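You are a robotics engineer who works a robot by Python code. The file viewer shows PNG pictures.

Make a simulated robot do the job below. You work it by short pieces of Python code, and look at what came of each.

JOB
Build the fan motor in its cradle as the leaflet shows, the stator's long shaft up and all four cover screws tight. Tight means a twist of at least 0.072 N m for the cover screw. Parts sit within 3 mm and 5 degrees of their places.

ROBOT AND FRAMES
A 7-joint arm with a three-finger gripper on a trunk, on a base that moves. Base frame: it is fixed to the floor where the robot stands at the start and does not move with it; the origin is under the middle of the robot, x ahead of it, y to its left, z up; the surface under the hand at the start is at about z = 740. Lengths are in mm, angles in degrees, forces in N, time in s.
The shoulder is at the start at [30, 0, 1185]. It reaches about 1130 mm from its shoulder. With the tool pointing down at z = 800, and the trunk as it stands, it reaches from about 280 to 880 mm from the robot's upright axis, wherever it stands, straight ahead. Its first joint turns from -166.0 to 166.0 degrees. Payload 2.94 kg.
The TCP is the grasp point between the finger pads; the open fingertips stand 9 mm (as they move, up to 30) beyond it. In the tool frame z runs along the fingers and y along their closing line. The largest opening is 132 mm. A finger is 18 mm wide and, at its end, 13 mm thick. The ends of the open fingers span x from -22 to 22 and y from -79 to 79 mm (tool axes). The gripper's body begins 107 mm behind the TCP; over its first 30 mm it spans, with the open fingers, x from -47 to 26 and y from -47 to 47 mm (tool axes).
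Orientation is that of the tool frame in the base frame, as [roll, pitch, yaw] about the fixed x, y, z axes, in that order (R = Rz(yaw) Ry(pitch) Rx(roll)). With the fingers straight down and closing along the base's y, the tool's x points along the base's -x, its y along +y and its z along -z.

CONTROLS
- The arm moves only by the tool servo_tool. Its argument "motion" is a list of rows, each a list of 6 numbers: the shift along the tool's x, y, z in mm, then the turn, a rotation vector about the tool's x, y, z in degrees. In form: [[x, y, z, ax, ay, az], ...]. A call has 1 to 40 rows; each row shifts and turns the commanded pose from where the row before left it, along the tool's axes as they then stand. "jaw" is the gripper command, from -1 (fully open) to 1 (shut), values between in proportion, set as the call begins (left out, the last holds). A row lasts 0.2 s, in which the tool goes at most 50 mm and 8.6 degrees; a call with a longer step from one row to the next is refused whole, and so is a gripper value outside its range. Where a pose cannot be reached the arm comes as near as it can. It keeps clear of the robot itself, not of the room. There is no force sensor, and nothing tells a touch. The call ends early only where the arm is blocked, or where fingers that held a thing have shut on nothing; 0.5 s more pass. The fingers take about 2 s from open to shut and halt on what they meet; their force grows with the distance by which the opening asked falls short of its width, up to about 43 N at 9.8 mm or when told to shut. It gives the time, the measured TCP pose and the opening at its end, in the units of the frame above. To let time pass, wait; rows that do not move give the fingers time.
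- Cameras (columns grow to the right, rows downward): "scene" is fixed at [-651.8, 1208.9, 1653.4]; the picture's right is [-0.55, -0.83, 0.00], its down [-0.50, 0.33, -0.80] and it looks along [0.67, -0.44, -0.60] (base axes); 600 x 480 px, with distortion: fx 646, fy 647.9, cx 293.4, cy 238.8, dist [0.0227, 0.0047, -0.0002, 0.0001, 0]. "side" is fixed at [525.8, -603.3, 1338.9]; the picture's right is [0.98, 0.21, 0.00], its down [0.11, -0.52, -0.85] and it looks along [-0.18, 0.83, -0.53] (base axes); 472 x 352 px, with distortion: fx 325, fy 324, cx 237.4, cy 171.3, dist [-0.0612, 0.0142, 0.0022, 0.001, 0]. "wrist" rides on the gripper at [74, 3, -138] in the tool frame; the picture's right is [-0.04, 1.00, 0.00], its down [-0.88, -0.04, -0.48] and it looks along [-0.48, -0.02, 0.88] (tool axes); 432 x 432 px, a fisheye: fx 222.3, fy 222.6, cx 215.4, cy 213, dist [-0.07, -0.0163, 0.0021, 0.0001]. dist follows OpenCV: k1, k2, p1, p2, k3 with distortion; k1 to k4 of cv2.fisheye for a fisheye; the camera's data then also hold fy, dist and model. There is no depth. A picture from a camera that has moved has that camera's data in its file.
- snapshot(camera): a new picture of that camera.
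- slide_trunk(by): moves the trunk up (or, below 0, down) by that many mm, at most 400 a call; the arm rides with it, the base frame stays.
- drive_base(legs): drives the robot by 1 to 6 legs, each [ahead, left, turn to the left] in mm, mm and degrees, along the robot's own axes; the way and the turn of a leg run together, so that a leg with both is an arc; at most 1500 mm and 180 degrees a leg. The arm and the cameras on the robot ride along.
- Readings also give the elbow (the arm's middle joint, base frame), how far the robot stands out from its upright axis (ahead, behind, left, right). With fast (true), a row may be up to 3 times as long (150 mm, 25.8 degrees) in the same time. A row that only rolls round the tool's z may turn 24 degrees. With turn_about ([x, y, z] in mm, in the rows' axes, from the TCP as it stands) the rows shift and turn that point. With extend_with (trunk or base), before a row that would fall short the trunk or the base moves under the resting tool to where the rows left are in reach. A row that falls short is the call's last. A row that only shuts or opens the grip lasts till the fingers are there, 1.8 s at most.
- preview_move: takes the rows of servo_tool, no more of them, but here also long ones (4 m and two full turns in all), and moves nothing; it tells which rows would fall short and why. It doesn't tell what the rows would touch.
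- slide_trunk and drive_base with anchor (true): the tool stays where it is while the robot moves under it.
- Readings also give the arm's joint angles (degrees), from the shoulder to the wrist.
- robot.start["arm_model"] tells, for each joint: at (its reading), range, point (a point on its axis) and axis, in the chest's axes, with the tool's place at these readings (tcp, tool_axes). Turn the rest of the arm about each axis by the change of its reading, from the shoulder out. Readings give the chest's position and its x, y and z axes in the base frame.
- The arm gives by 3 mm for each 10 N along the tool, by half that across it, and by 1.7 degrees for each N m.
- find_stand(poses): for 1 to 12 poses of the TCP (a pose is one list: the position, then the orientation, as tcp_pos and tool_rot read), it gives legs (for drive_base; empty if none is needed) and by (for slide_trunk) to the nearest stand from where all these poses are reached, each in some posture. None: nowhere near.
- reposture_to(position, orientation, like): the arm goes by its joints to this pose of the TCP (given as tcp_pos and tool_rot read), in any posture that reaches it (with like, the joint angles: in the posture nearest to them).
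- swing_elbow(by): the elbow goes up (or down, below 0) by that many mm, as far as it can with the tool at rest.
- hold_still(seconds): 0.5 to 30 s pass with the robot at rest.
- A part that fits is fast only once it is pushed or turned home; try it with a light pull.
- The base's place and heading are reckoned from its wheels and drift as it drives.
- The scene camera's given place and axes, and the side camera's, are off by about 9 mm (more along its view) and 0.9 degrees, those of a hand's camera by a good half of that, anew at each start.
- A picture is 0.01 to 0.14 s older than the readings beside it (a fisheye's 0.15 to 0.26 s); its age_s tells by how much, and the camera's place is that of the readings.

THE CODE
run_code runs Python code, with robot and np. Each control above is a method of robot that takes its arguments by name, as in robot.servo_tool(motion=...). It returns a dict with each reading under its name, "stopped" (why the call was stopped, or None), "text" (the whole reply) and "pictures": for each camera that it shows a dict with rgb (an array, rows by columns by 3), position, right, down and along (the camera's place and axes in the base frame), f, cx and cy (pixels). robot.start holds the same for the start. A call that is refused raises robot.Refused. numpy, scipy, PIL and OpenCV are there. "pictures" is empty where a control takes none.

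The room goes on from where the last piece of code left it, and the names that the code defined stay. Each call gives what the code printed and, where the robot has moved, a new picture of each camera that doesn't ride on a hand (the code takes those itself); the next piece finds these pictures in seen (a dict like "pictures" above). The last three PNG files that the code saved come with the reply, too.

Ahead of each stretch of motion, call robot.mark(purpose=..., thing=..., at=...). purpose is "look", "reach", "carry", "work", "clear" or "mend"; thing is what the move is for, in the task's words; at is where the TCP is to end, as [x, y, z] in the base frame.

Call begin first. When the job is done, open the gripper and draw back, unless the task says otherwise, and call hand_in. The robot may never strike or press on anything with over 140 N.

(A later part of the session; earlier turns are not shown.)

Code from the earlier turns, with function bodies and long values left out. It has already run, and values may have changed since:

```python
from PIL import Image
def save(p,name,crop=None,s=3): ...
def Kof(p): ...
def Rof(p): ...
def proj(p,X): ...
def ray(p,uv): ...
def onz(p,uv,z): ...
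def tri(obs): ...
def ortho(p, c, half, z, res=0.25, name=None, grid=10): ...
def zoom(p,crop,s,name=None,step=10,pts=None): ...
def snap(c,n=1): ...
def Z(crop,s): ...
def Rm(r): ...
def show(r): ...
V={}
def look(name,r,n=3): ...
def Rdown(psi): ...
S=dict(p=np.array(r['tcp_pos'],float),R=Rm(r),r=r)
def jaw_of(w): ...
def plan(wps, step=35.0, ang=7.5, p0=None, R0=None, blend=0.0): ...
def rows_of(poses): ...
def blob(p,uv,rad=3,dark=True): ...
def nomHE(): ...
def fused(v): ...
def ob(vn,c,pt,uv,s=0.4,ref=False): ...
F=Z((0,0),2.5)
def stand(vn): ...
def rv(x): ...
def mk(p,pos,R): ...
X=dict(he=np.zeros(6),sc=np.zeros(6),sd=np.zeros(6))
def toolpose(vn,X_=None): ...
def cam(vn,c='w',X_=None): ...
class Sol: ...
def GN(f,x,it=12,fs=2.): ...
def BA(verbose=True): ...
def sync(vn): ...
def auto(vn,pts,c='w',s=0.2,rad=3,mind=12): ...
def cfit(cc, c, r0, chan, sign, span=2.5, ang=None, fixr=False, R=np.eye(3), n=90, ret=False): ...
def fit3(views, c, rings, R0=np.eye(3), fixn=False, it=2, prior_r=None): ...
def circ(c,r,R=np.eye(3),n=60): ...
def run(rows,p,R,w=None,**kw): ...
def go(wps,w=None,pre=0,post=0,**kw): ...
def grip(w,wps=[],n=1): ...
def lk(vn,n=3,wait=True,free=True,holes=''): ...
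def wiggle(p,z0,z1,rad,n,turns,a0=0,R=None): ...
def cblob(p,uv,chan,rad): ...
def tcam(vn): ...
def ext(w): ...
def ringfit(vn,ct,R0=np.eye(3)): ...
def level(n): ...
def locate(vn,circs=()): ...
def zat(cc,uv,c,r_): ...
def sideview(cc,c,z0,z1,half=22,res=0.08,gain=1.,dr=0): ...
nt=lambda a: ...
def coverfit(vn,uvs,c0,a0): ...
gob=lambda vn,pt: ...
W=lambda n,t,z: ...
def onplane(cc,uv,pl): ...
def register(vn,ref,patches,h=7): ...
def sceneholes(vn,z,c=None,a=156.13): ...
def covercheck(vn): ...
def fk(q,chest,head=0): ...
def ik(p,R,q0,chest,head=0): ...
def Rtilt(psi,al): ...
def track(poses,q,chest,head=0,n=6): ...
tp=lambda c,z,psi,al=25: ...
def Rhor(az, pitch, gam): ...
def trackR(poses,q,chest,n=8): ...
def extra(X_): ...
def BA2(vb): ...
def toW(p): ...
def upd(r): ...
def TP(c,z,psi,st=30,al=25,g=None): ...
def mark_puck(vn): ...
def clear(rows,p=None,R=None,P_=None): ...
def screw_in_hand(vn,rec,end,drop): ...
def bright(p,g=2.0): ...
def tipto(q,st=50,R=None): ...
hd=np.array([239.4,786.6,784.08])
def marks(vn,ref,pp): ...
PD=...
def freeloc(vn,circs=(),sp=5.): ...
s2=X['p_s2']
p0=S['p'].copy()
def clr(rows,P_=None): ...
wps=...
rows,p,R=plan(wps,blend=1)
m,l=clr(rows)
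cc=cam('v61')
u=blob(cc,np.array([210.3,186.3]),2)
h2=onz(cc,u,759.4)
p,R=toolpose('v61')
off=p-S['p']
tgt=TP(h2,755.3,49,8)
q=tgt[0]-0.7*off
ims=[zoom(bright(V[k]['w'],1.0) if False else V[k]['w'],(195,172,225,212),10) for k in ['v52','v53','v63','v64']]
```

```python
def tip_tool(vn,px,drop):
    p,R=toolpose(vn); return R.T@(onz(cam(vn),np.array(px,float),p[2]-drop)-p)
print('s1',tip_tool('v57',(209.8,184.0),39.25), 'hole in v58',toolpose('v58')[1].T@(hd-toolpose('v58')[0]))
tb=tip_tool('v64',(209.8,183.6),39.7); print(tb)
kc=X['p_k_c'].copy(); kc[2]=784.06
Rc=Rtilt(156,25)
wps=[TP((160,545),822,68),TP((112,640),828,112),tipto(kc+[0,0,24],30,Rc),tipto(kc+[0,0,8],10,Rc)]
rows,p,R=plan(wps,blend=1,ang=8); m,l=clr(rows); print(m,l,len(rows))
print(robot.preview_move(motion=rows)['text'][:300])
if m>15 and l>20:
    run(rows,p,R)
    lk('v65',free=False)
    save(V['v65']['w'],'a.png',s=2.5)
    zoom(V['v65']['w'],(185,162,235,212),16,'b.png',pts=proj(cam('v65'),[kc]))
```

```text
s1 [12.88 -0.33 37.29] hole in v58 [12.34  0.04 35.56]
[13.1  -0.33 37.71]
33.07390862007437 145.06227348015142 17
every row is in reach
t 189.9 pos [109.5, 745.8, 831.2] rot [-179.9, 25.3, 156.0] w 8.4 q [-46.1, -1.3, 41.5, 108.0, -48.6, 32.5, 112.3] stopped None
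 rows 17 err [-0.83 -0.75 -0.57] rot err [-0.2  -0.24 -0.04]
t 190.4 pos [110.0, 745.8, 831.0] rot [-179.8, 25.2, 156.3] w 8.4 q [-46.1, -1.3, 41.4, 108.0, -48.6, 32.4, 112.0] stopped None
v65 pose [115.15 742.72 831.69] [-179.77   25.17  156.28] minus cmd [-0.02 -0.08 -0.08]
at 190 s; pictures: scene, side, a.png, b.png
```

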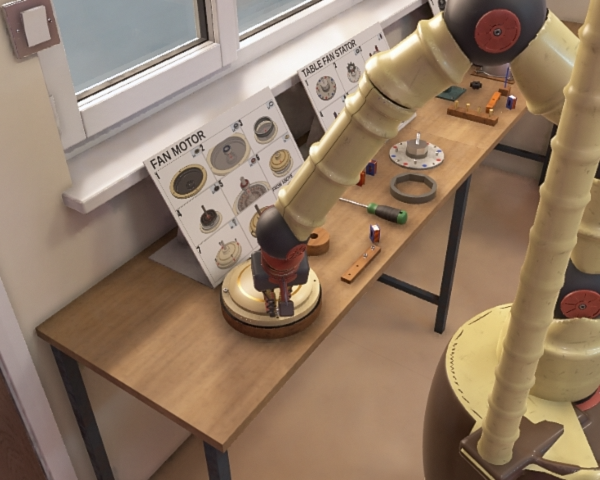

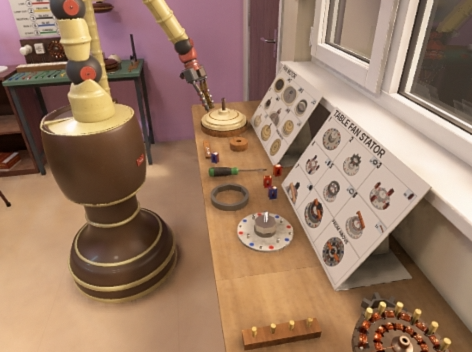

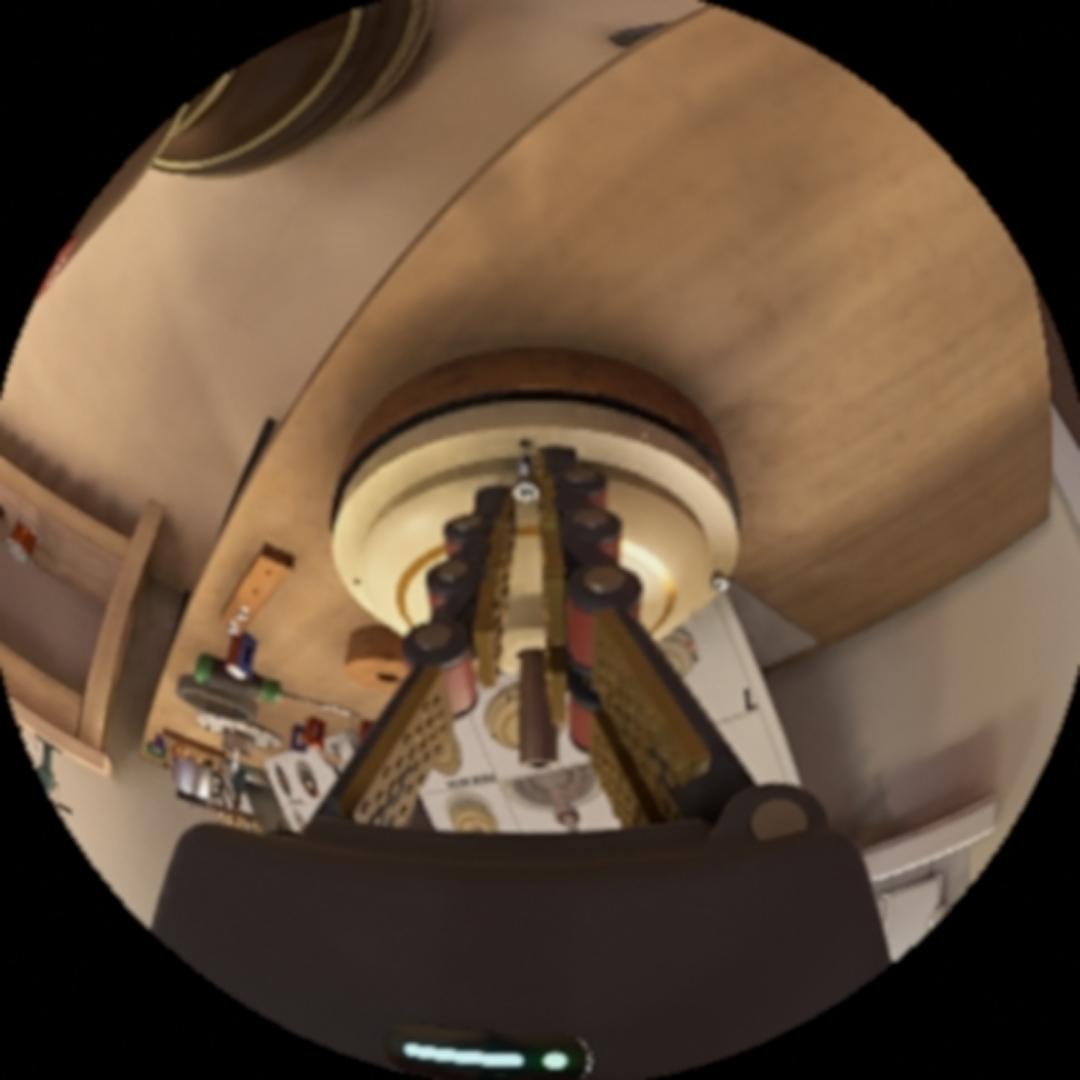

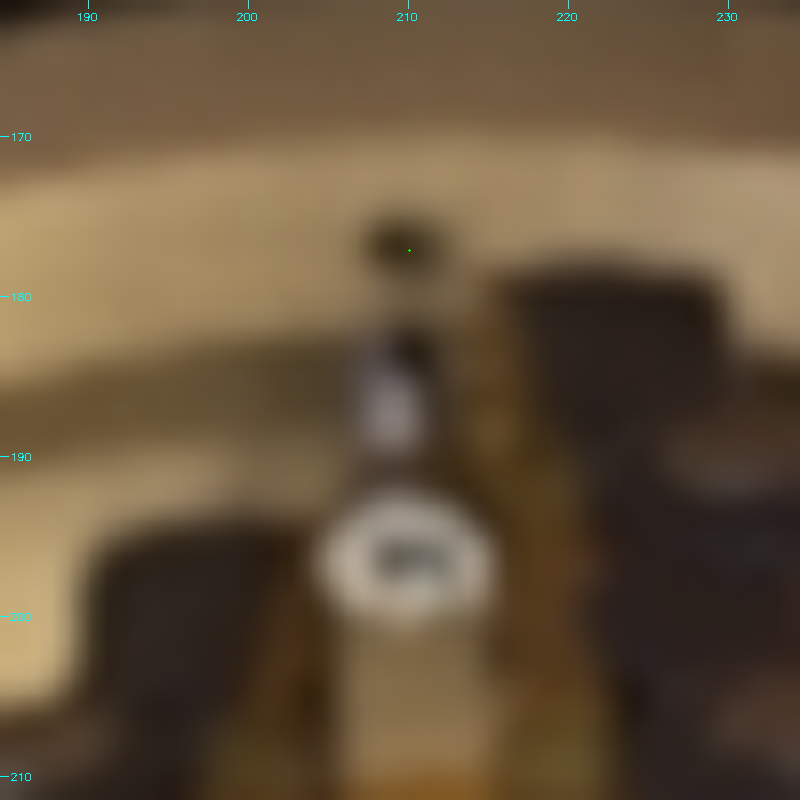

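```python
print(PD)
cc=cam('v65'); hcx=onz(cc,np.array([209.9,177.0]),784.06); print(hcx,kc)
p,R=toolpose('v65'); d=hcx+[0,0,1.5]-(p+R@tb); print(d)
go([(S['p']+d,None,4)])
lk('v66',free=False)
a=zoom(V['v65']['w'],(190,168,230,208),14,pts=proj(cam('v65'),[hcx]))
b=zoom(V['v66']['w'],(190,168,230,208),14,pts=proj(cam('v66'),[hcx]))
Image.fromarray(np.hstack([a,b])).save('a.png')
```

```text
[((400, 435), 779), ((640, 425), 779), ((717, 578), 784), ((768, 645), 769), ((692, 342), 'L'), ((870, 430), 'L'), ((345, 530), 782), ((985, 570), 'L'), ((530, 400), 772)]
[118.48 740.81 784.06] [118.76 740.85 784.06]
[-0.31  0.21 -6.43]
t 191.2 pos [109.9, 747.1, 824.8] rot [-179.8, 25.2, 156.3] w 8.4 q [-46.1, -1.0, 42.3, 107.6, -49.4, 32.0, 113.1] stopped None
 rows 2 err [-0.12  0.33 -0.54] rot err [-0.25 -0.11  0.22]
t 191.7 pos [109.9, 747.1, 825.0] rot [-179.8, 25.2, 156.3] w 8.4 q [-46.1, -1.0, 42.2, 107.6, -49.4, 32.0, 113.1] stopped None
v66 pose [114.52 742.84 825.24] [-179.79   25.19  156.25] minus cmd [-0.35 -0.18 -0.1 ]
at 192 s; pictures: scene, side, a.png
```

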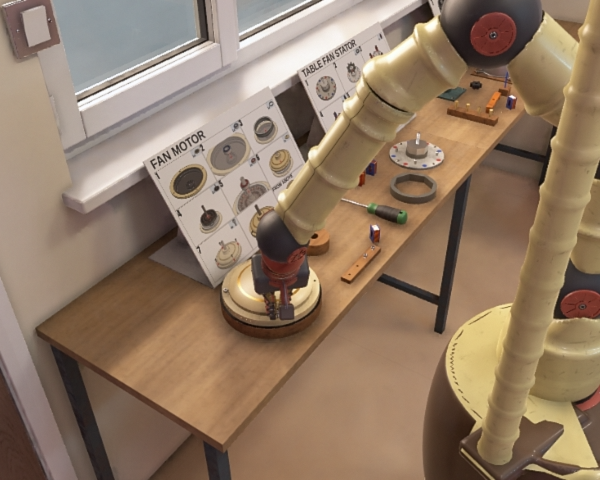

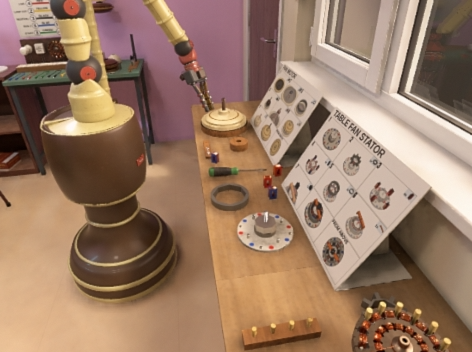

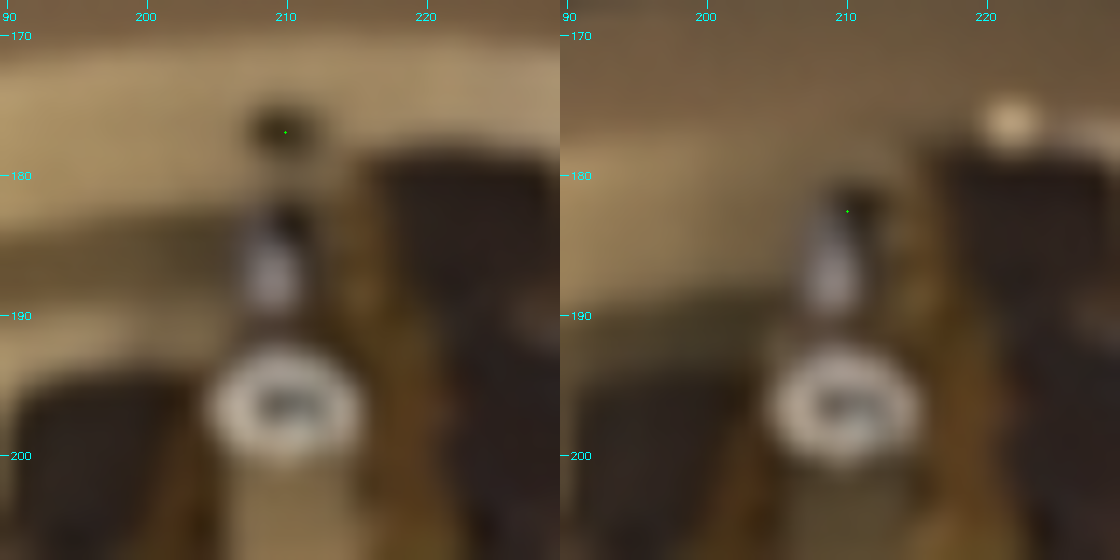

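```python
PC=[((400,425),779),((640,415),779),((357,581),784),((720,582),790),((275,560),751),((345,510),782),((530,390),772),((725,500),780)]
marks('v66','v65',PC)
p,R=toolpose('v66'); d=hcx-(p+R@tb); print(d)
oc=np.array([np.cos(np.radians(156)),np.sin(np.radians(156)),0])
d[:2]+= (0.15*R[:,1])[:2]
q=S['p']+d
go([(q+[0,0,0.3],None),(q+[0,0,-1.3],None),(q+[0,0,-2.6]+0.6*oc,None)])
lk('v67',free=False); marks('v67','v65',PC)
a=zoom(V['v66']['w'],(190,168,230,208),14,pts=proj(cam('v66'),[hcx]))
b=zoom(V['v67']['w'],(190,168,230,208),14,pts=proj(cam('v67'),[hcx]))
Image.fromarray(np.hstack([a,b])).save('a.png')
```

```text
v66 d [ 0.05 -0.27 -0.05 -0.07  0.12  0.  ] rms [0.14 0.12 0.22 0.62 0.1  0.07 0.2  0.09] pose [114.57 742.57 825.18] [-179.67   25.11  156.3 ]
[ 0.34  0.41 -1.42]
t 193.3 pos [109.5, 747.8, 821.4] rot [-179.8, 25.4, 156.2] w 8.4 q [-46.3, -0.9, 42.9, 107.3, -50.2, 31.8, 114.0] stopped None
 rows 3 err [-0.38  0.24  0.08] rot err [-0.33 -0.29  0.11]
t 193.8 pos [109.4, 747.7, 821.4] rot [-179.8, 25.4, 156.2] w 8.4 q [-46.4, -0.9, 42.9, 107.3, -50.2, 31.9, 114.1] stopped None
v67 pose [114.23 743.71 821.35] [-179.75   25.41  156.22] minus cmd [-0.5  -0.1   0.03]
v67 d [ 0.15 -0.47  0.26  0.05  0.11  0.04] rms [0.1  0.19 0.23 0.66 0.11 0.1  0.16 0.11] pose [114.38 743.24 821.6 ] [-179.75   25.29  156.26]
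at 194 s; pictures: scene, side, a.png
```

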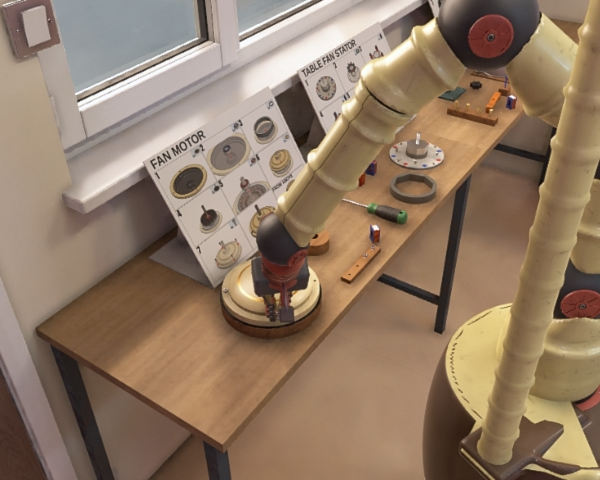

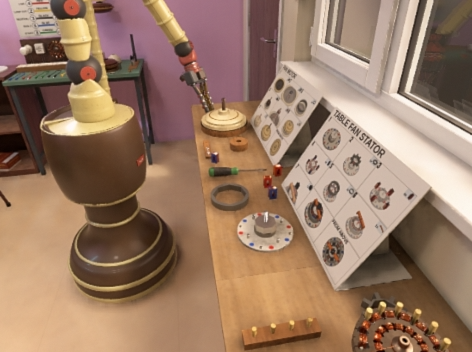

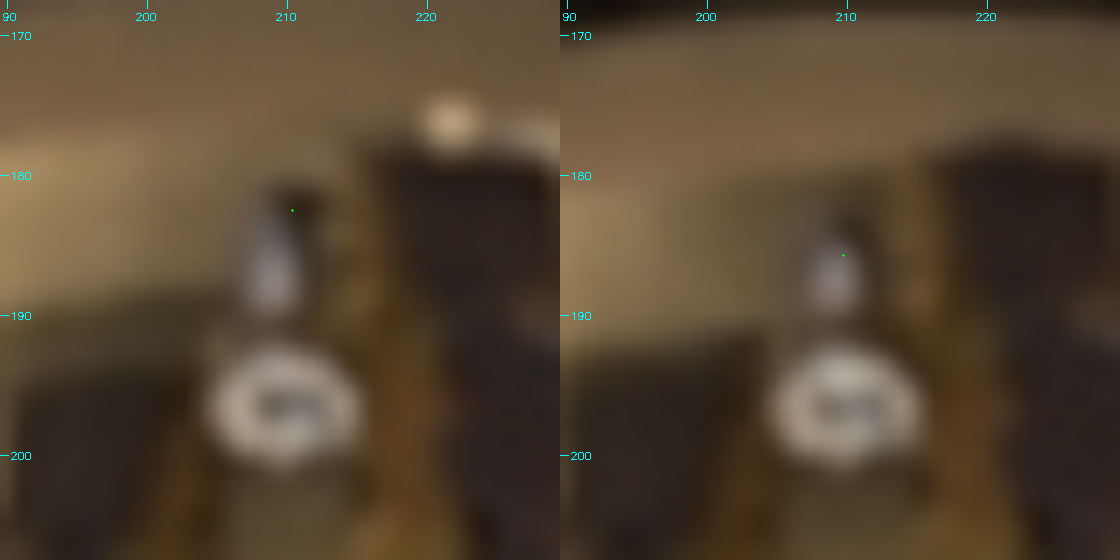

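```python
go([(S['p']+[0,0,-0.9]+0.4*oc,None)])
robot.mark(purpose='clear',thing='cover screw',at=[float(x) for x in S['p']+[0,0,14]])
grip(16)
lk('v68',free=False); marks('v68','v65',PC)
a=zoom(V['v67']['w'],(190,168,230,208),14,pts=proj(cam('v67'),[hcx]))
b=zoom(V['v68']['w'],(190,168,230,208),14,pts=proj(cam('v68'),[hcx,hcx+[0,0,7.8]]))
Image.fromarray(np.hstack([a,b])).save('a.png')
```

```text
t 194.1 pos [109.4, 747.8, 821.3] rot [-179.8, 25.4, 156.2] w 8.4 q [-46.4, -0.8, 42.9, 107.3, -50.2, 31.9, 114.1] stopped None
 rows 1 err [-0.11  0.08  0.88] rot err [-0.33 -0.29  0.11]
t 194.9 pos [108.8, 748.4, 821.2] rot [-179.6, 25.0, 156.4] w 16.4 q [-46.3, -0.6, 42.5, 107.3, -49.4, 31.7, 113.3] stopped None
 rows 1 err [-0.71  0.68  0.78] rot err [-0.33  0.15  0.23]
t 195.4 pos [108.6, 748.1, 821.2] rot [-179.8, 24.9, 156.3] w 16.4 q [-46.2, -0.6, 42.6, 107.4, -49.4, 31.6, 113.3] stopped None
v68 pose [113.44 745.23 820.88] [-179.8    24.86  156.27] minus cmd [-0.93  1.26  0.46]
v68 d [-0.35 -1.04 -0.06 -0.09  0.02 -0.01] rms [0.16 0.18 0.18 0.72 0.11 0.09 0.19 0.09] pose [113.09 744.2  820.82] [-179.71   24.87  156.3 ]
at 195 s; pictures: scene, side, a.png
```

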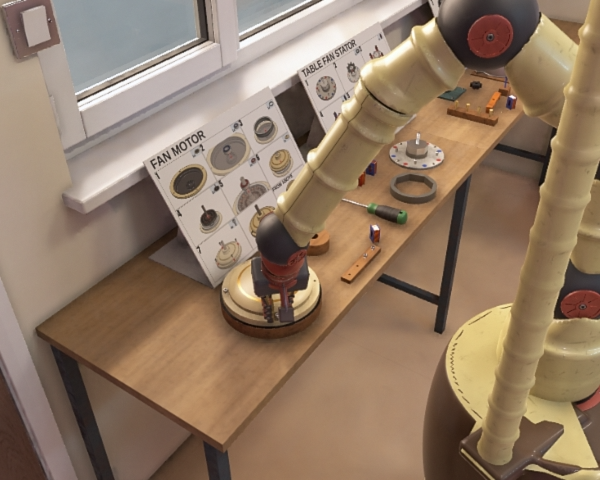

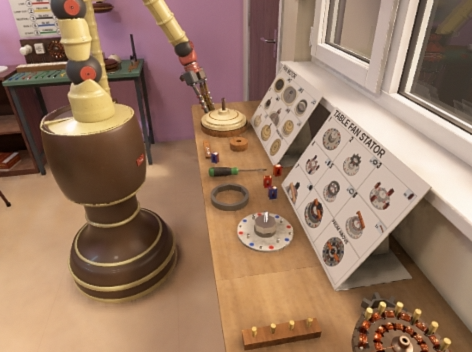

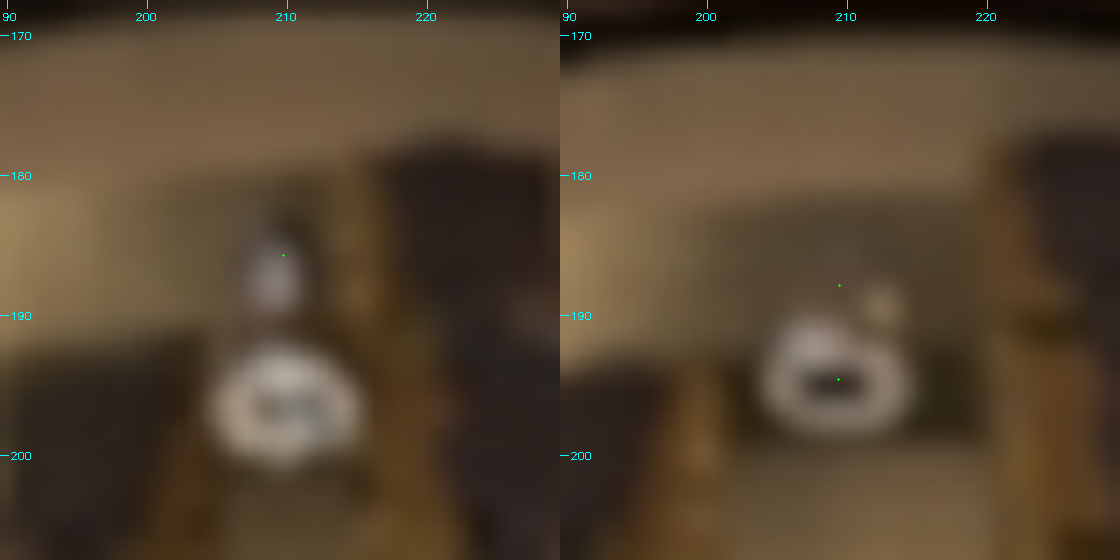

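```python
s3=X['p_s3'].copy(); s3[:2]+= (h2-s2)[:2]*0.6
p0=S['p'].copy()
wps=[(p0+[0,0,14],None,14),((108,690,872),Rtilt(172,12),30),((135,600,875),Rtilt(195,0),30),TP(s3,800,230,al=22),TP(s3,768,235,16)]
rows,p,R=plan(wps,blend=1,ang=8); m,l=clr(rows); print(m,l,len(rows))
print(robot.preview_move(motion=rows)['text'][:300])
```

```text
52.10260418970514 170.70096252538085 17
every row is in reach
at 195 s; pictures: scene, side
```

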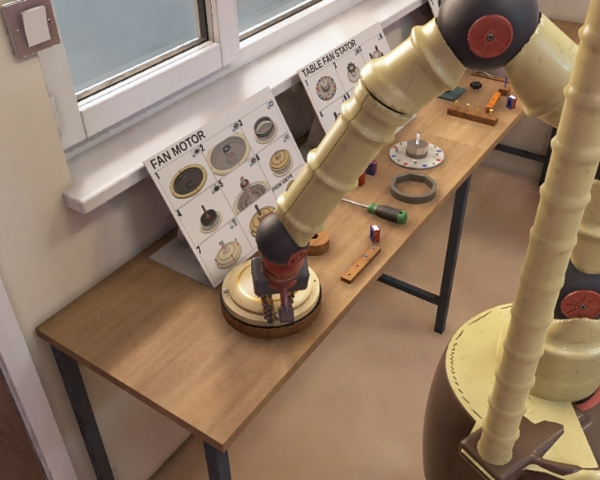

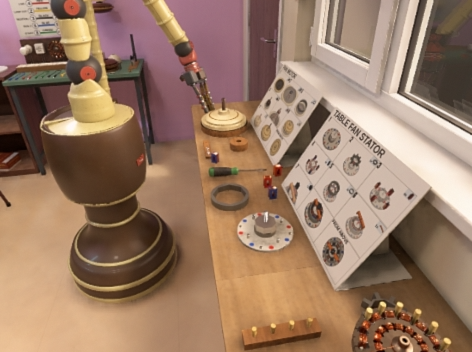

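```python
print([k for k in S['r'].keys()])
CH=np.array([-315,486,1037.])
qn=np.array([-46.2,-0.6,42.6,107.4,-49.4,31.6,113.3])
qe=trackR([(S['p'],S['R'])]+[(np.array(w_[0],float),S['R'] if w_[1] is None else w_[1]) for w_ in wps],qn,CH)
robot.mark(purpose='reach',thing='cover screw',at=[float(x) for x in TP(s3,755.3,235)[0]])
run(rows,p,R)
lk('v69',free=False)
save(V['v69']['w'],'a.png',s=2.5)
zoom(V['v69']['w'],(180,160,240,220),14,'b.png',pts=proj(cam('v69'),[[s3[0],s3[1],759.4]]))
```

```text
['stopped', 'text', 't', 'tcp_pos', 'tool_rot', 'gripper_width', 'joint angles', 'elbow', 'trunk travel left (down, up)', 'robot x, y, heading', 'stands out', 'chest position', 'chest axes', 'pictures']
   R [-46.  -1.  42. 107. -48.  33. 111.] 0.0 minJ6 31
   R [-33. -11.  43. 109. -15.  31.  53.] 0.0 minJ6 29
   R [-16.  -7.  41. 104.  -0.  42.   1.] 0.0 minJ6 32
   R [  14.   -2.   42.  108.   43.   29. -101.] 0.0 minJ6 27
   R [  16.    4.   42.  107.   54.   29. -119.] 0.0 minJ6 29
t 199.9 pos [184.3, 461.5, 798.3] rot [-180.0, 25.0, -125.2] w 16.4 q [16.3, -1.2, 47.6, 104.9, 52.2, 30.4, -117.0] stopped None
 rows 17 err [-0.66  1.    1.78] rot err [-0.  -0.  -0.2]
t 200.4 pos [184.4, 461.5, 798.3] rot [-180.0, 25.0, -125.2] w 16.4 q [16.3, -1.2, 47.6, 104.9, 52.2, 30.4, -117.0] stopped None
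v69 pose [188.67 457.08 798.12] [ 179.98   24.97 -125.27] minus cmd [-0.88  0.4   1.6 ]
at 200 s; pictures: scene, side, a.png, b.png
```

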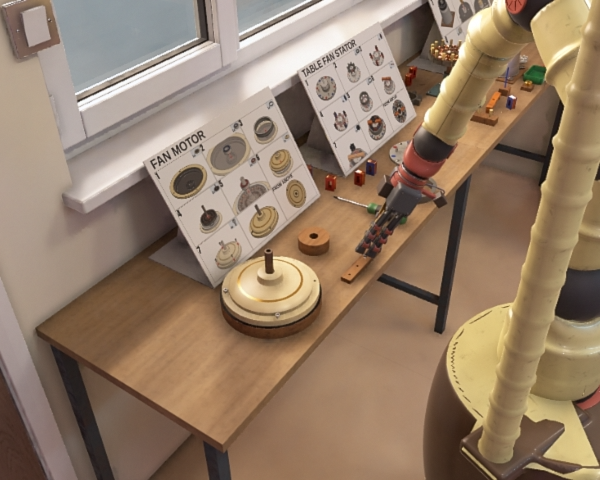

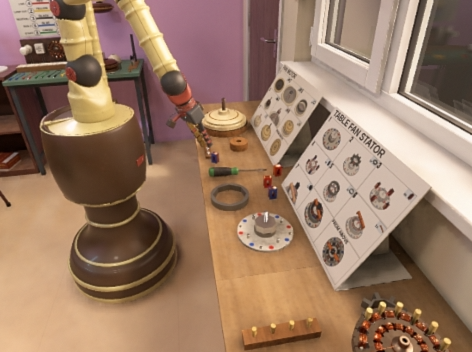

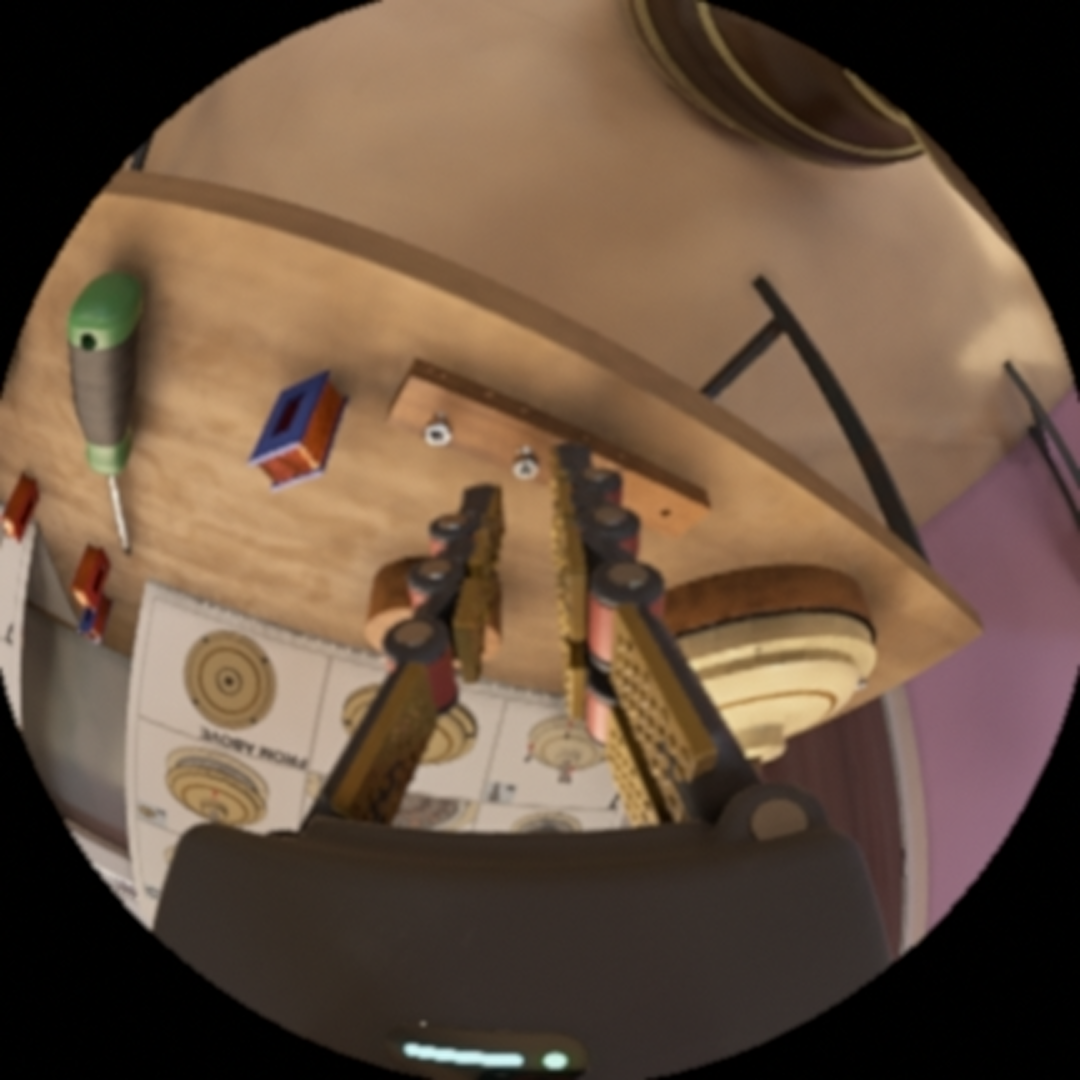

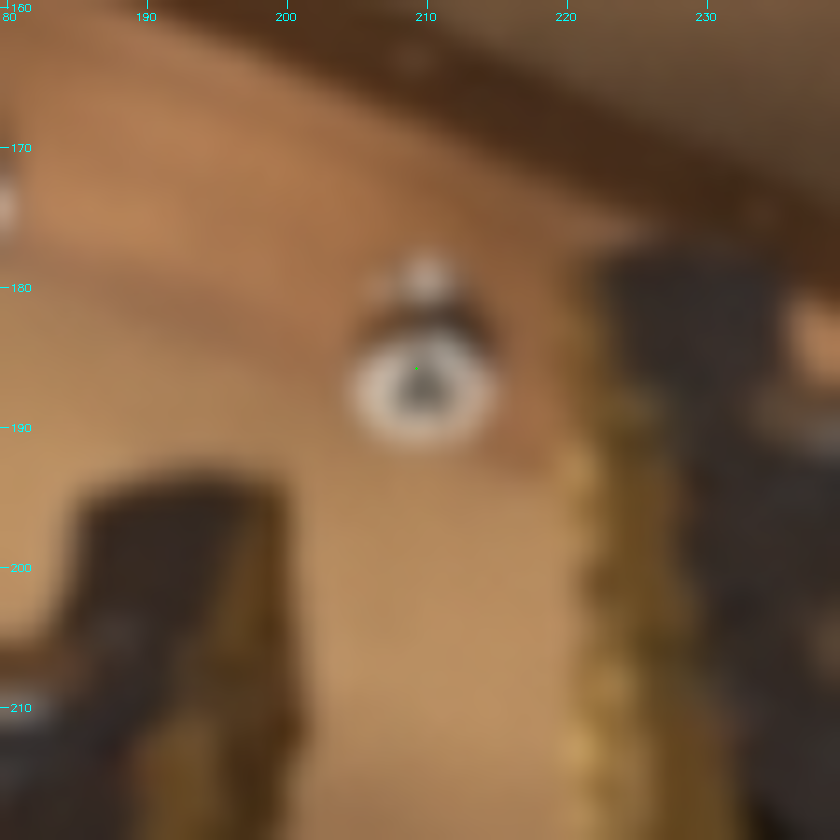

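```python
cc=cam('v69'); h3=onz(cc,np.array([209.8,187.3]),759.4); h4=onz(cc,blob(cc,np.array(F(437,434)),2),759.4); print(h3,s3,h4,X['p_s4'])
p,R=toolpose('v69'); off=p-S['p']; print(off)
hh=h3*0.7+s3*0.3
tgt=TP(hh,755.3,235,8); print(tgt[0]-p)
q=tgt[0]-0.85*off
go([(q,tgt[1],7)])
lk('v70',free=False)
ims=[zoom(V[k]['w'],(190,175,230,215),10) for k in ['v62','v70']]
Image.fromarray(np.hstack(ims)).save('a.png')
```

```text
[193.52 463.04 759.4 ] [192.74 461.25 757.24] [206.27 431.02 759.4 ] [204.95 430.26 757.21]
[-0.88  0.4   1.6 ]
[  1.42   0.85 -14.3 ]
t 201.4 pos [185.2, 462.0, 783.9] rot [179.9, 25.0, -125.2] w 16.4 q [16.0, -0.3, 49.5, 103.5, 54.1, 29.6, -119.0] stopped None
 rows 3 err [-1.05  0.59  1.44] rot err [ 0.05  0.07 -0.16]
t 201.9 pos [185.2, 461.8, 784.3] rot [-180.0, 25.0, -125.2] w 16.4 q [16.0, -0.4, 49.5, 103.5, 54.1, 29.5, -119.0] stopped None
v70 pose [189.82 458.67 784.38] [ 179.96   24.98 -125.24] minus cmd [-1.01  1.08  1.92]
at 202 s; pictures: scene, side, a.png
```

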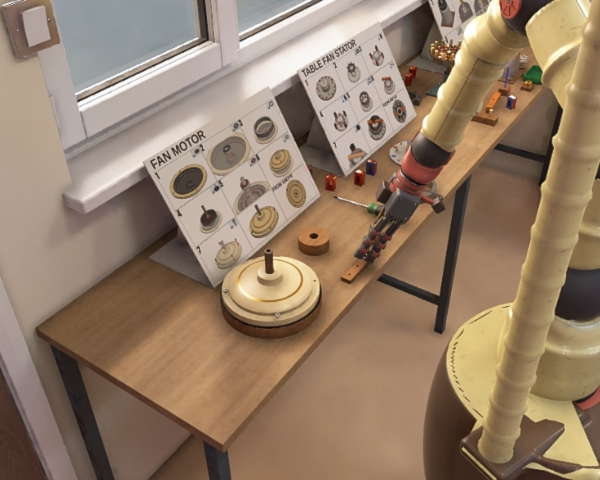

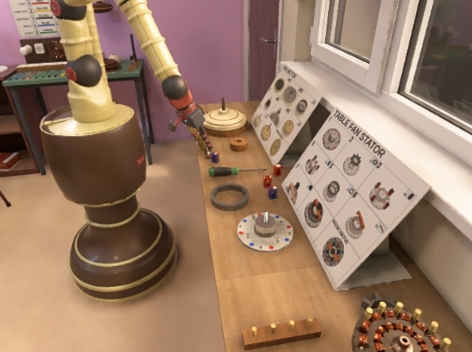

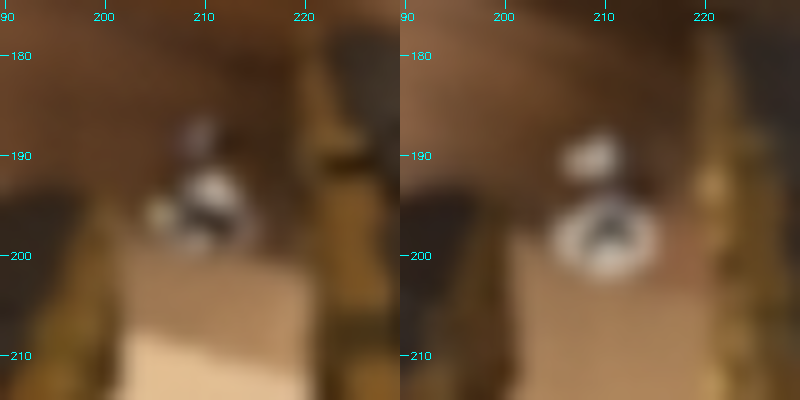

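```python
r=grip(0)
kb=X['p_k_b'].copy(); kb[2]=784.06; Rb=Rtilt(246,25); tb=np.array([12.6,-0.3,37.3])
if 7<r['gripper_width']<10:
    robot.mark(purpose='carry',thing='cover screw',at=[float(x) for x in tipto(kb-[0,0,2.5],R=Rb)[0]])
    p0=S['p'].copy()
    wps=[(p0+[0,0,12],None,6),TP((188,490),800,237,25),tipto(kb+[5,-45,36],32,Rtilt(244,25)),tipto(kb+[0,-3,20],25,Rb),tipto(kb+[0,0,8],12,Rb)]
    rows,p,R=plan(wps); m,l=clr(rows); print(m,l,len(rows))
    run(rows,p,R)
    lk('v71',free=False)
    save(V['v71']['w'],'a.png',s=2.5)
    a=zoom(V['v65']['w'],(190,168,230,208),14,pts=proj(cam('v65'),[hcx]))
    b=zoom(V['v71']['w'],(190,168,230,208),14,pts=proj(cam('v71'),[kb]))
    Image.fromarray(np.hstack([a,b])).save('b.png')
```

```text
t 202.8 pos [186.4, 461.1, 784.9] rot [179.9, 24.9, -125.2] w 8.6 q [16.1, -0.2, 49.4, 103.5, 53.9, 29.6, -118.9] stopped None
 rows 1 err [ 0.15 -0.31  2.44] rot err [-0.03  0.13 -0.16]
58.98500215403746 168.05793516270762 11
t 205.5 pos [155.8, 621.0, 831.3] rot [-180.0, 24.5, -113.9] w 8.6 q [-4.8, -6.5, 45.5, 109.6, 50.7, 28.1, -105.7] stopped None
 rows 11 err [-1.85  0.36  0.11] rot err [-0.46  0.2   0.1 ]
t 206.0 pos [157.3, 621.5, 830.0] rot [-180.0, 24.5, -113.9] w 8.6 q [-4.7, -6.5, 45.6, 109.5, 50.7, 28.1, -105.9] stopped None
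v71 pose [161.38 618.34 830.54] [ 179.97   24.57 -113.94] minus cmd [-1.    1.49 -0.65]
at 206 s; pictures: scene, side, a.png, b.png
```

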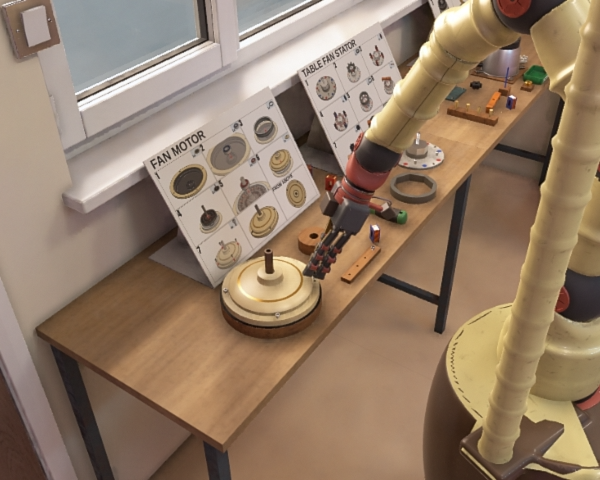

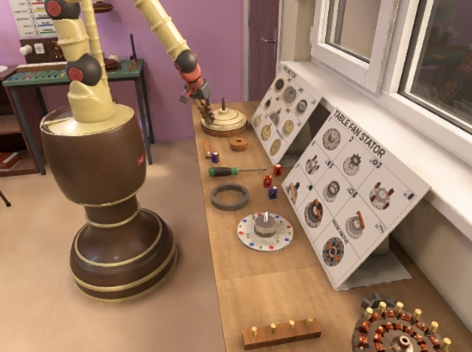

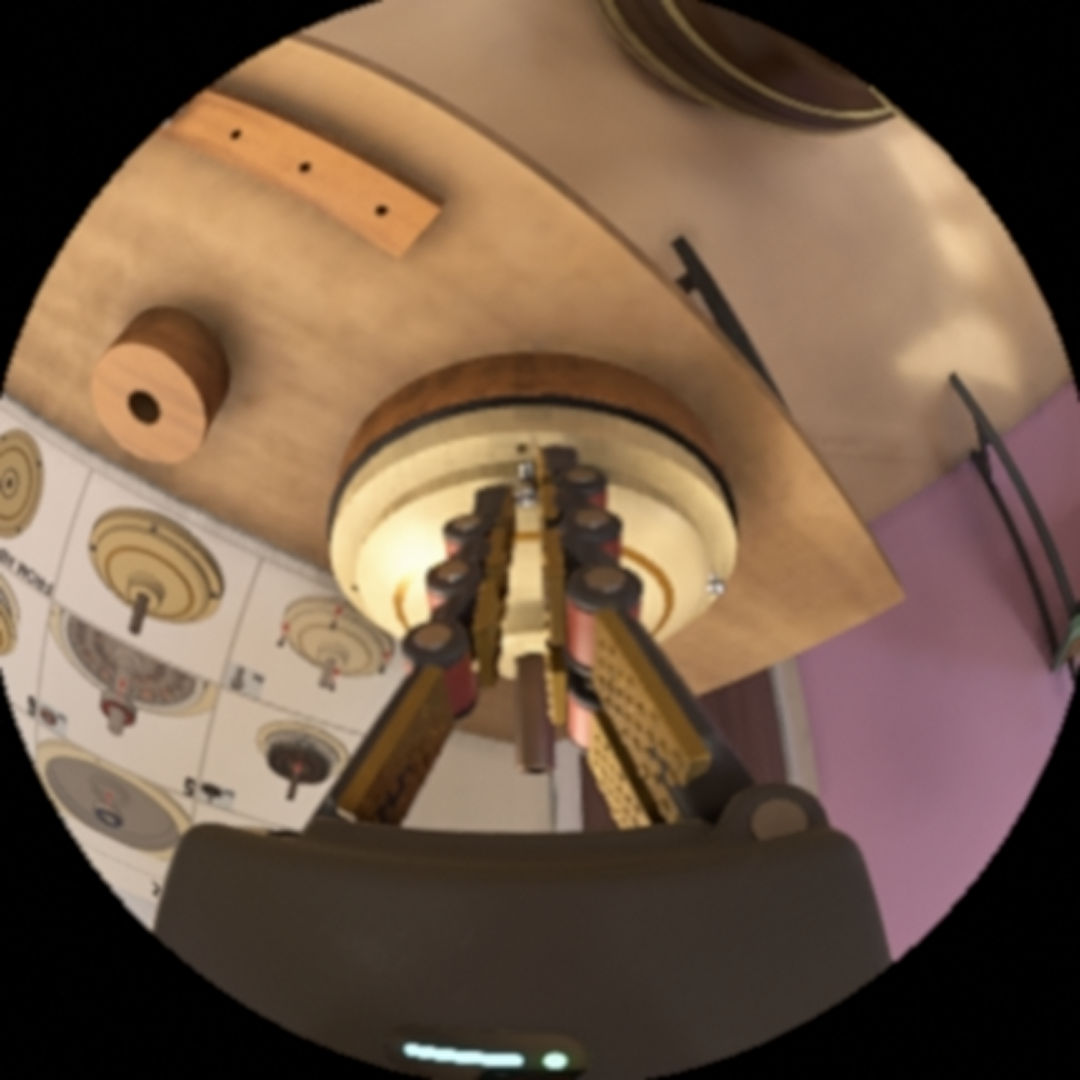

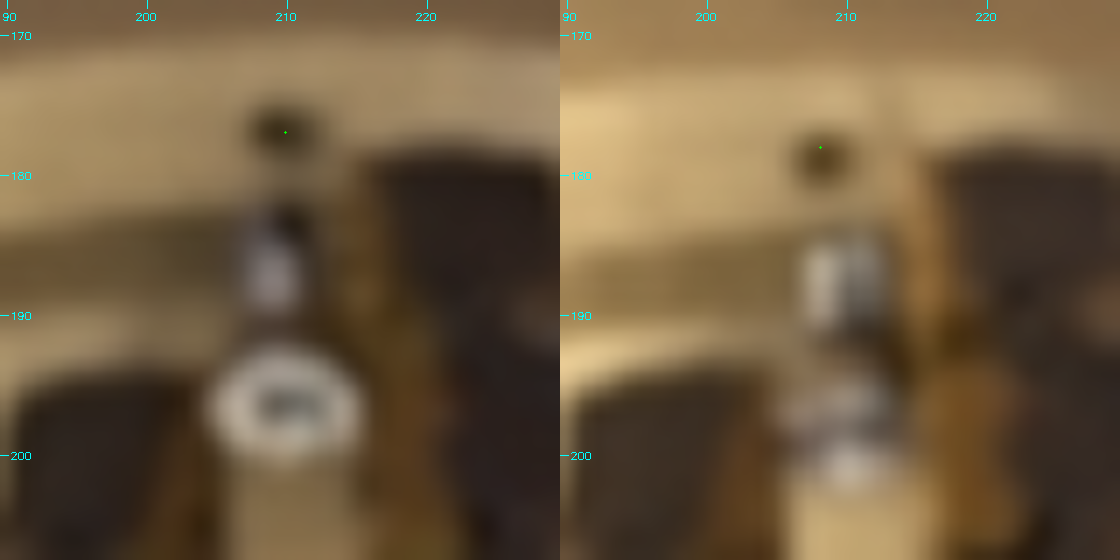

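```python
tb=tip_tool('v71',(209.8,185.5),39.4); print(tb)
cc=cam('v71'); u=blob(cc,np.array([208.2,178.9]),2); print(u); hb=onz(cc,np.array([208.25,178.9]),784.06); print(hb,kb)
p,R=toolpose('v71'); d=hb+[0,0,1.5]-(p+R@tb); print(d)
go([(S['p']+d,None,4)])
lk('v72',free=False)
PB=[((400,430),779),((640,420),779),((354,587),784),((381,210),751),((304,167),751),((345,510),782),((530,395),772),((725,500),780),((143,406),769),((895,597),740)]
marks('v72','v71',PB)
p,R=toolpose('v72'); print(hb-(p+R@tb))
a=zoom(V['v71']['w'],(190,168,230,208),14,pts=proj(cam('v71'),[hb]))
b=zoom(V['v72']['w'],(190,168,230,208),14,pts=proj(cam('v72'),[hb]))
Image.fromarray(np.hstack([a,b])).save('a.png')
```

```text
[11.13 -0.45 38.24]
[208.35 179.05]
[164.78 621.7  784.06] [164.43 620.7  784.06]
[ 0.67 -1.75 -5.58]
t 207.3 pos [156.3, 619.8, 826.1] rot [-180.0, 24.5, -113.8] w 8.6 q [-4.4, -6.3, 46.4, 109.1, 51.4, 28.0, -106.9] stopped None
 rows 2 err [-2.02  0.91  0.49] rot err [-0.46  0.2   0.2 ]
t 207.8 pos [156.2, 619.8, 826.0] rot [-180.0, 24.5, -113.9] w 8.6 q [-4.4, -6.3, 46.3, 109.1, 51.3, 27.9, -106.9] stopped None
v72 pose [161.27 615.8  825.89] [-179.98   24.53 -113.97] minus cmd [-1.78  0.69  0.28]
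v72 d [0.58 0.5  0.17 0.03 0.05 0.06] rms [0.16 0.11 0.22 0.09 0.06 0.13 0.22 0.05 0.05 0.21] pose [161.85 616.29 826.07] [ 179.95   24.54 -113.93]
[ 0.22  0.32 -2.6 ]
at 208 s; pictures: scene, side, a.png
```

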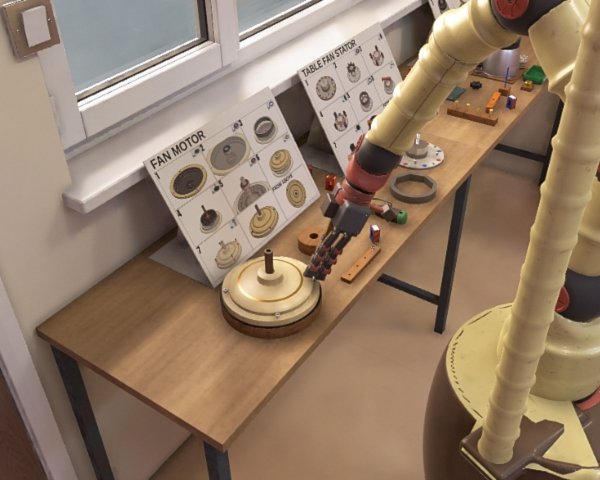

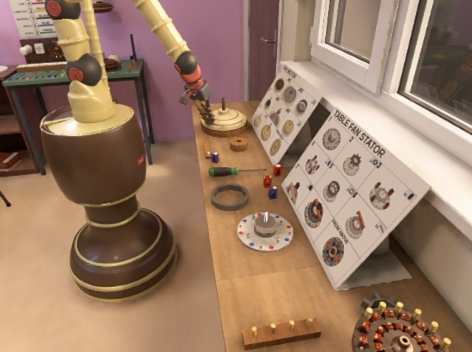

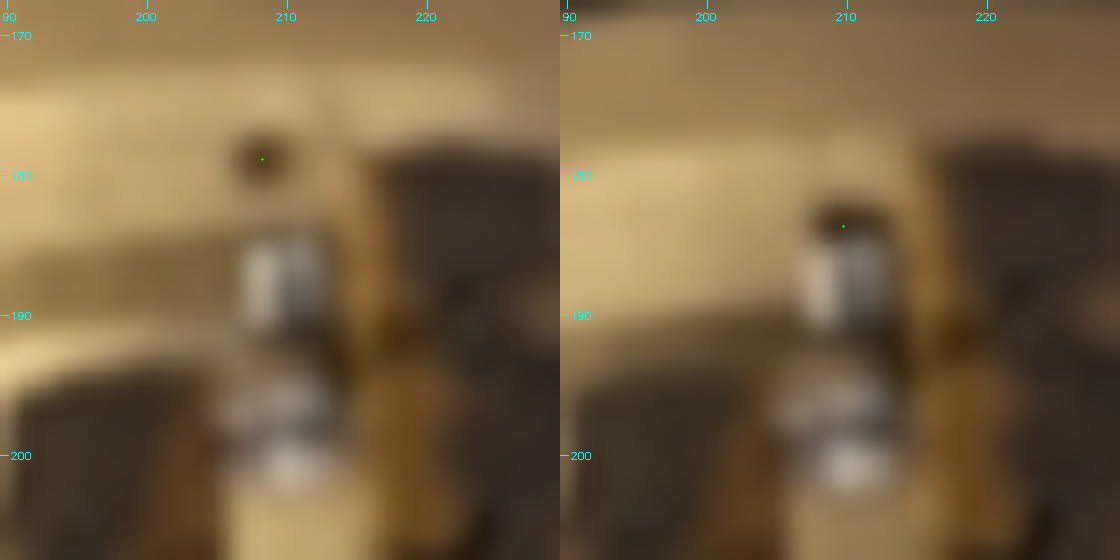

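```python
ob_=np.array([np.cos(np.radians(246)),np.sin(np.radians(246)),0])
q=S['p']+[0,0,-2.6]
go([(q+[0,0,0.5],None),(q+[0,0,-1.4],None),(q+[0,0,-3.0]+0.3*ob_,None)])
lk('v73',free=False); marks('v73','v71',PB)
p,R=toolpose('v73'); print(hb-(p+R@tb))
a=zoom(V['v72']['w'],(190,168,230,208),14,pts=proj(cam('v72'),[hb]))
b=zoom(V['v73']['w'],(190,168,230,208),14,pts=proj(cam('v73'),[hb]))
Image.fromarray(np.hstack([a,b])).save('a.png')
```

```text
t 208.6 pos [157.9, 619.2, 822.3] rot [-180.0, 24.5, -113.9] w 8.6 q [-4.3, -6.1, 47.1, 108.6, 52.0, 27.7, -107.8] stopped None
 rows 3 err [-0.3   0.58  2.29] rot err [-0.46  0.2   0.1 ]
t 209.1 pos [158.0, 619.4, 822.0] rot [-180.0, 24.5, -113.8] w 8.6 q [-4.3, -6.1, 47.1, 108.6, 52.0, 27.7, -107.8] stopped None
v73 pose [162.82 615.33 821.54] [ 180.     24.48 -113.94] minus cmd [-0.11  0.5   1.52]
v73 d [-0.73  0.23 -0.21  0.02  0.04  0.02] rms [0.15 0.16 0.19 0.07 0.06 0.08 0.28 0.07 0.06 0.21] pose [162.09 615.56 821.33] [ 179.95   24.49 -113.93]
[-0.01  1.08  2.14]
at 209 s; pictures: scene, side, a.png
```

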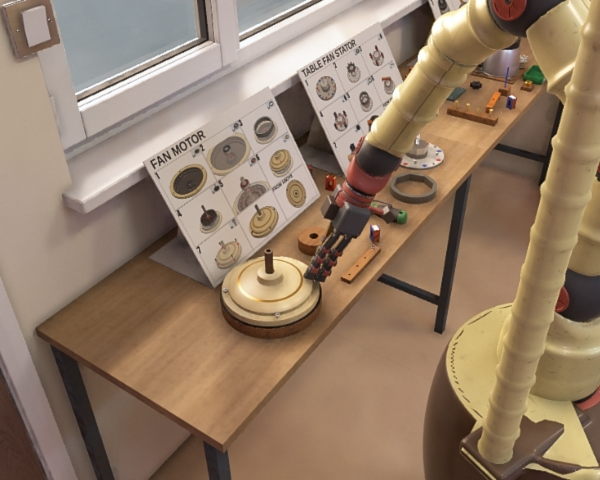

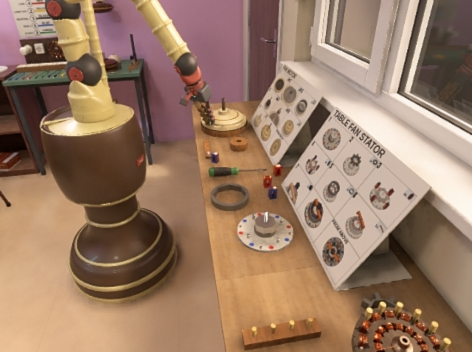

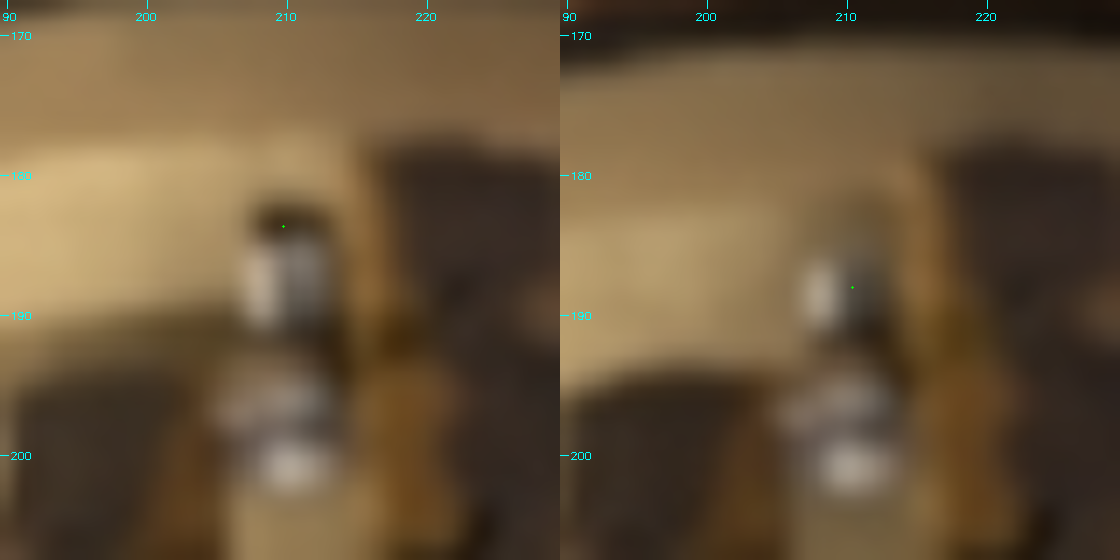

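```python
go([(S['p']+[0,0,-1.0],None)])
robot.mark(purpose='clear',thing='cover screw',at=[float(x) for x in S['p']+[0,0,14]])
grip(16)
lk('v74',free=False); marks('v74','v71',PB)
a=zoom(V['v73']['w'],(190,168,230,208),14,pts=proj(cam('v73'),[hb]))
b=zoom(V['v74']['w'],(190,168,230,208),14,pts=proj(cam('v74'),[hb,hb+[0,0,8]]))
Image.fromarray(np.hstack([a,b])).save('a.png')
```

```text
t 209.8 pos [157.4, 619.7, 820.1] rot [-180.0, 24.5, -113.8] w 8.6 q [-4.4, -6.0, 47.3, 108.5, 52.2, 27.6, -107.9] stopped None
 rows 1 err [-0.8   1.08  1.09] rot err [-0.46  0.2   0.2 ]
t 211.2 pos [158.4, 617.9, 821.4] rot [179.9, 24.5, -113.9] w 15.7 q [-4.3, -5.9, 47.1, 108.4, 52.0, 27.7, -107.8] stopped None
 rows 1 err [ 0.2  -0.72  2.39] rot err [-0.42  0.29  0.14]
t 211.7 pos [158.4, 617.9, 821.4] rot [179.9, 24.5, -113.9] w 15.7 q [-4.3, -5.9, 47.1, 108.4, 52.0, 27.7, -107.8] stopped None
v74 pose [162.91 614.48 820.83] [ 179.89   24.52 -114.01] minus cmd [-0.02 -0.35  1.81]
v74 d [-0.24  1.01 -0.11 -0.04  0.04  0.07] rms [0.15 0.14 0.17 0.05 0.06 0.09 0.24 0.07 0.07 0.23] pose [162.68 615.49 820.72] [ 179.86   24.47 -113.95]
at 212 s; pictures: scene, side, a.png
```

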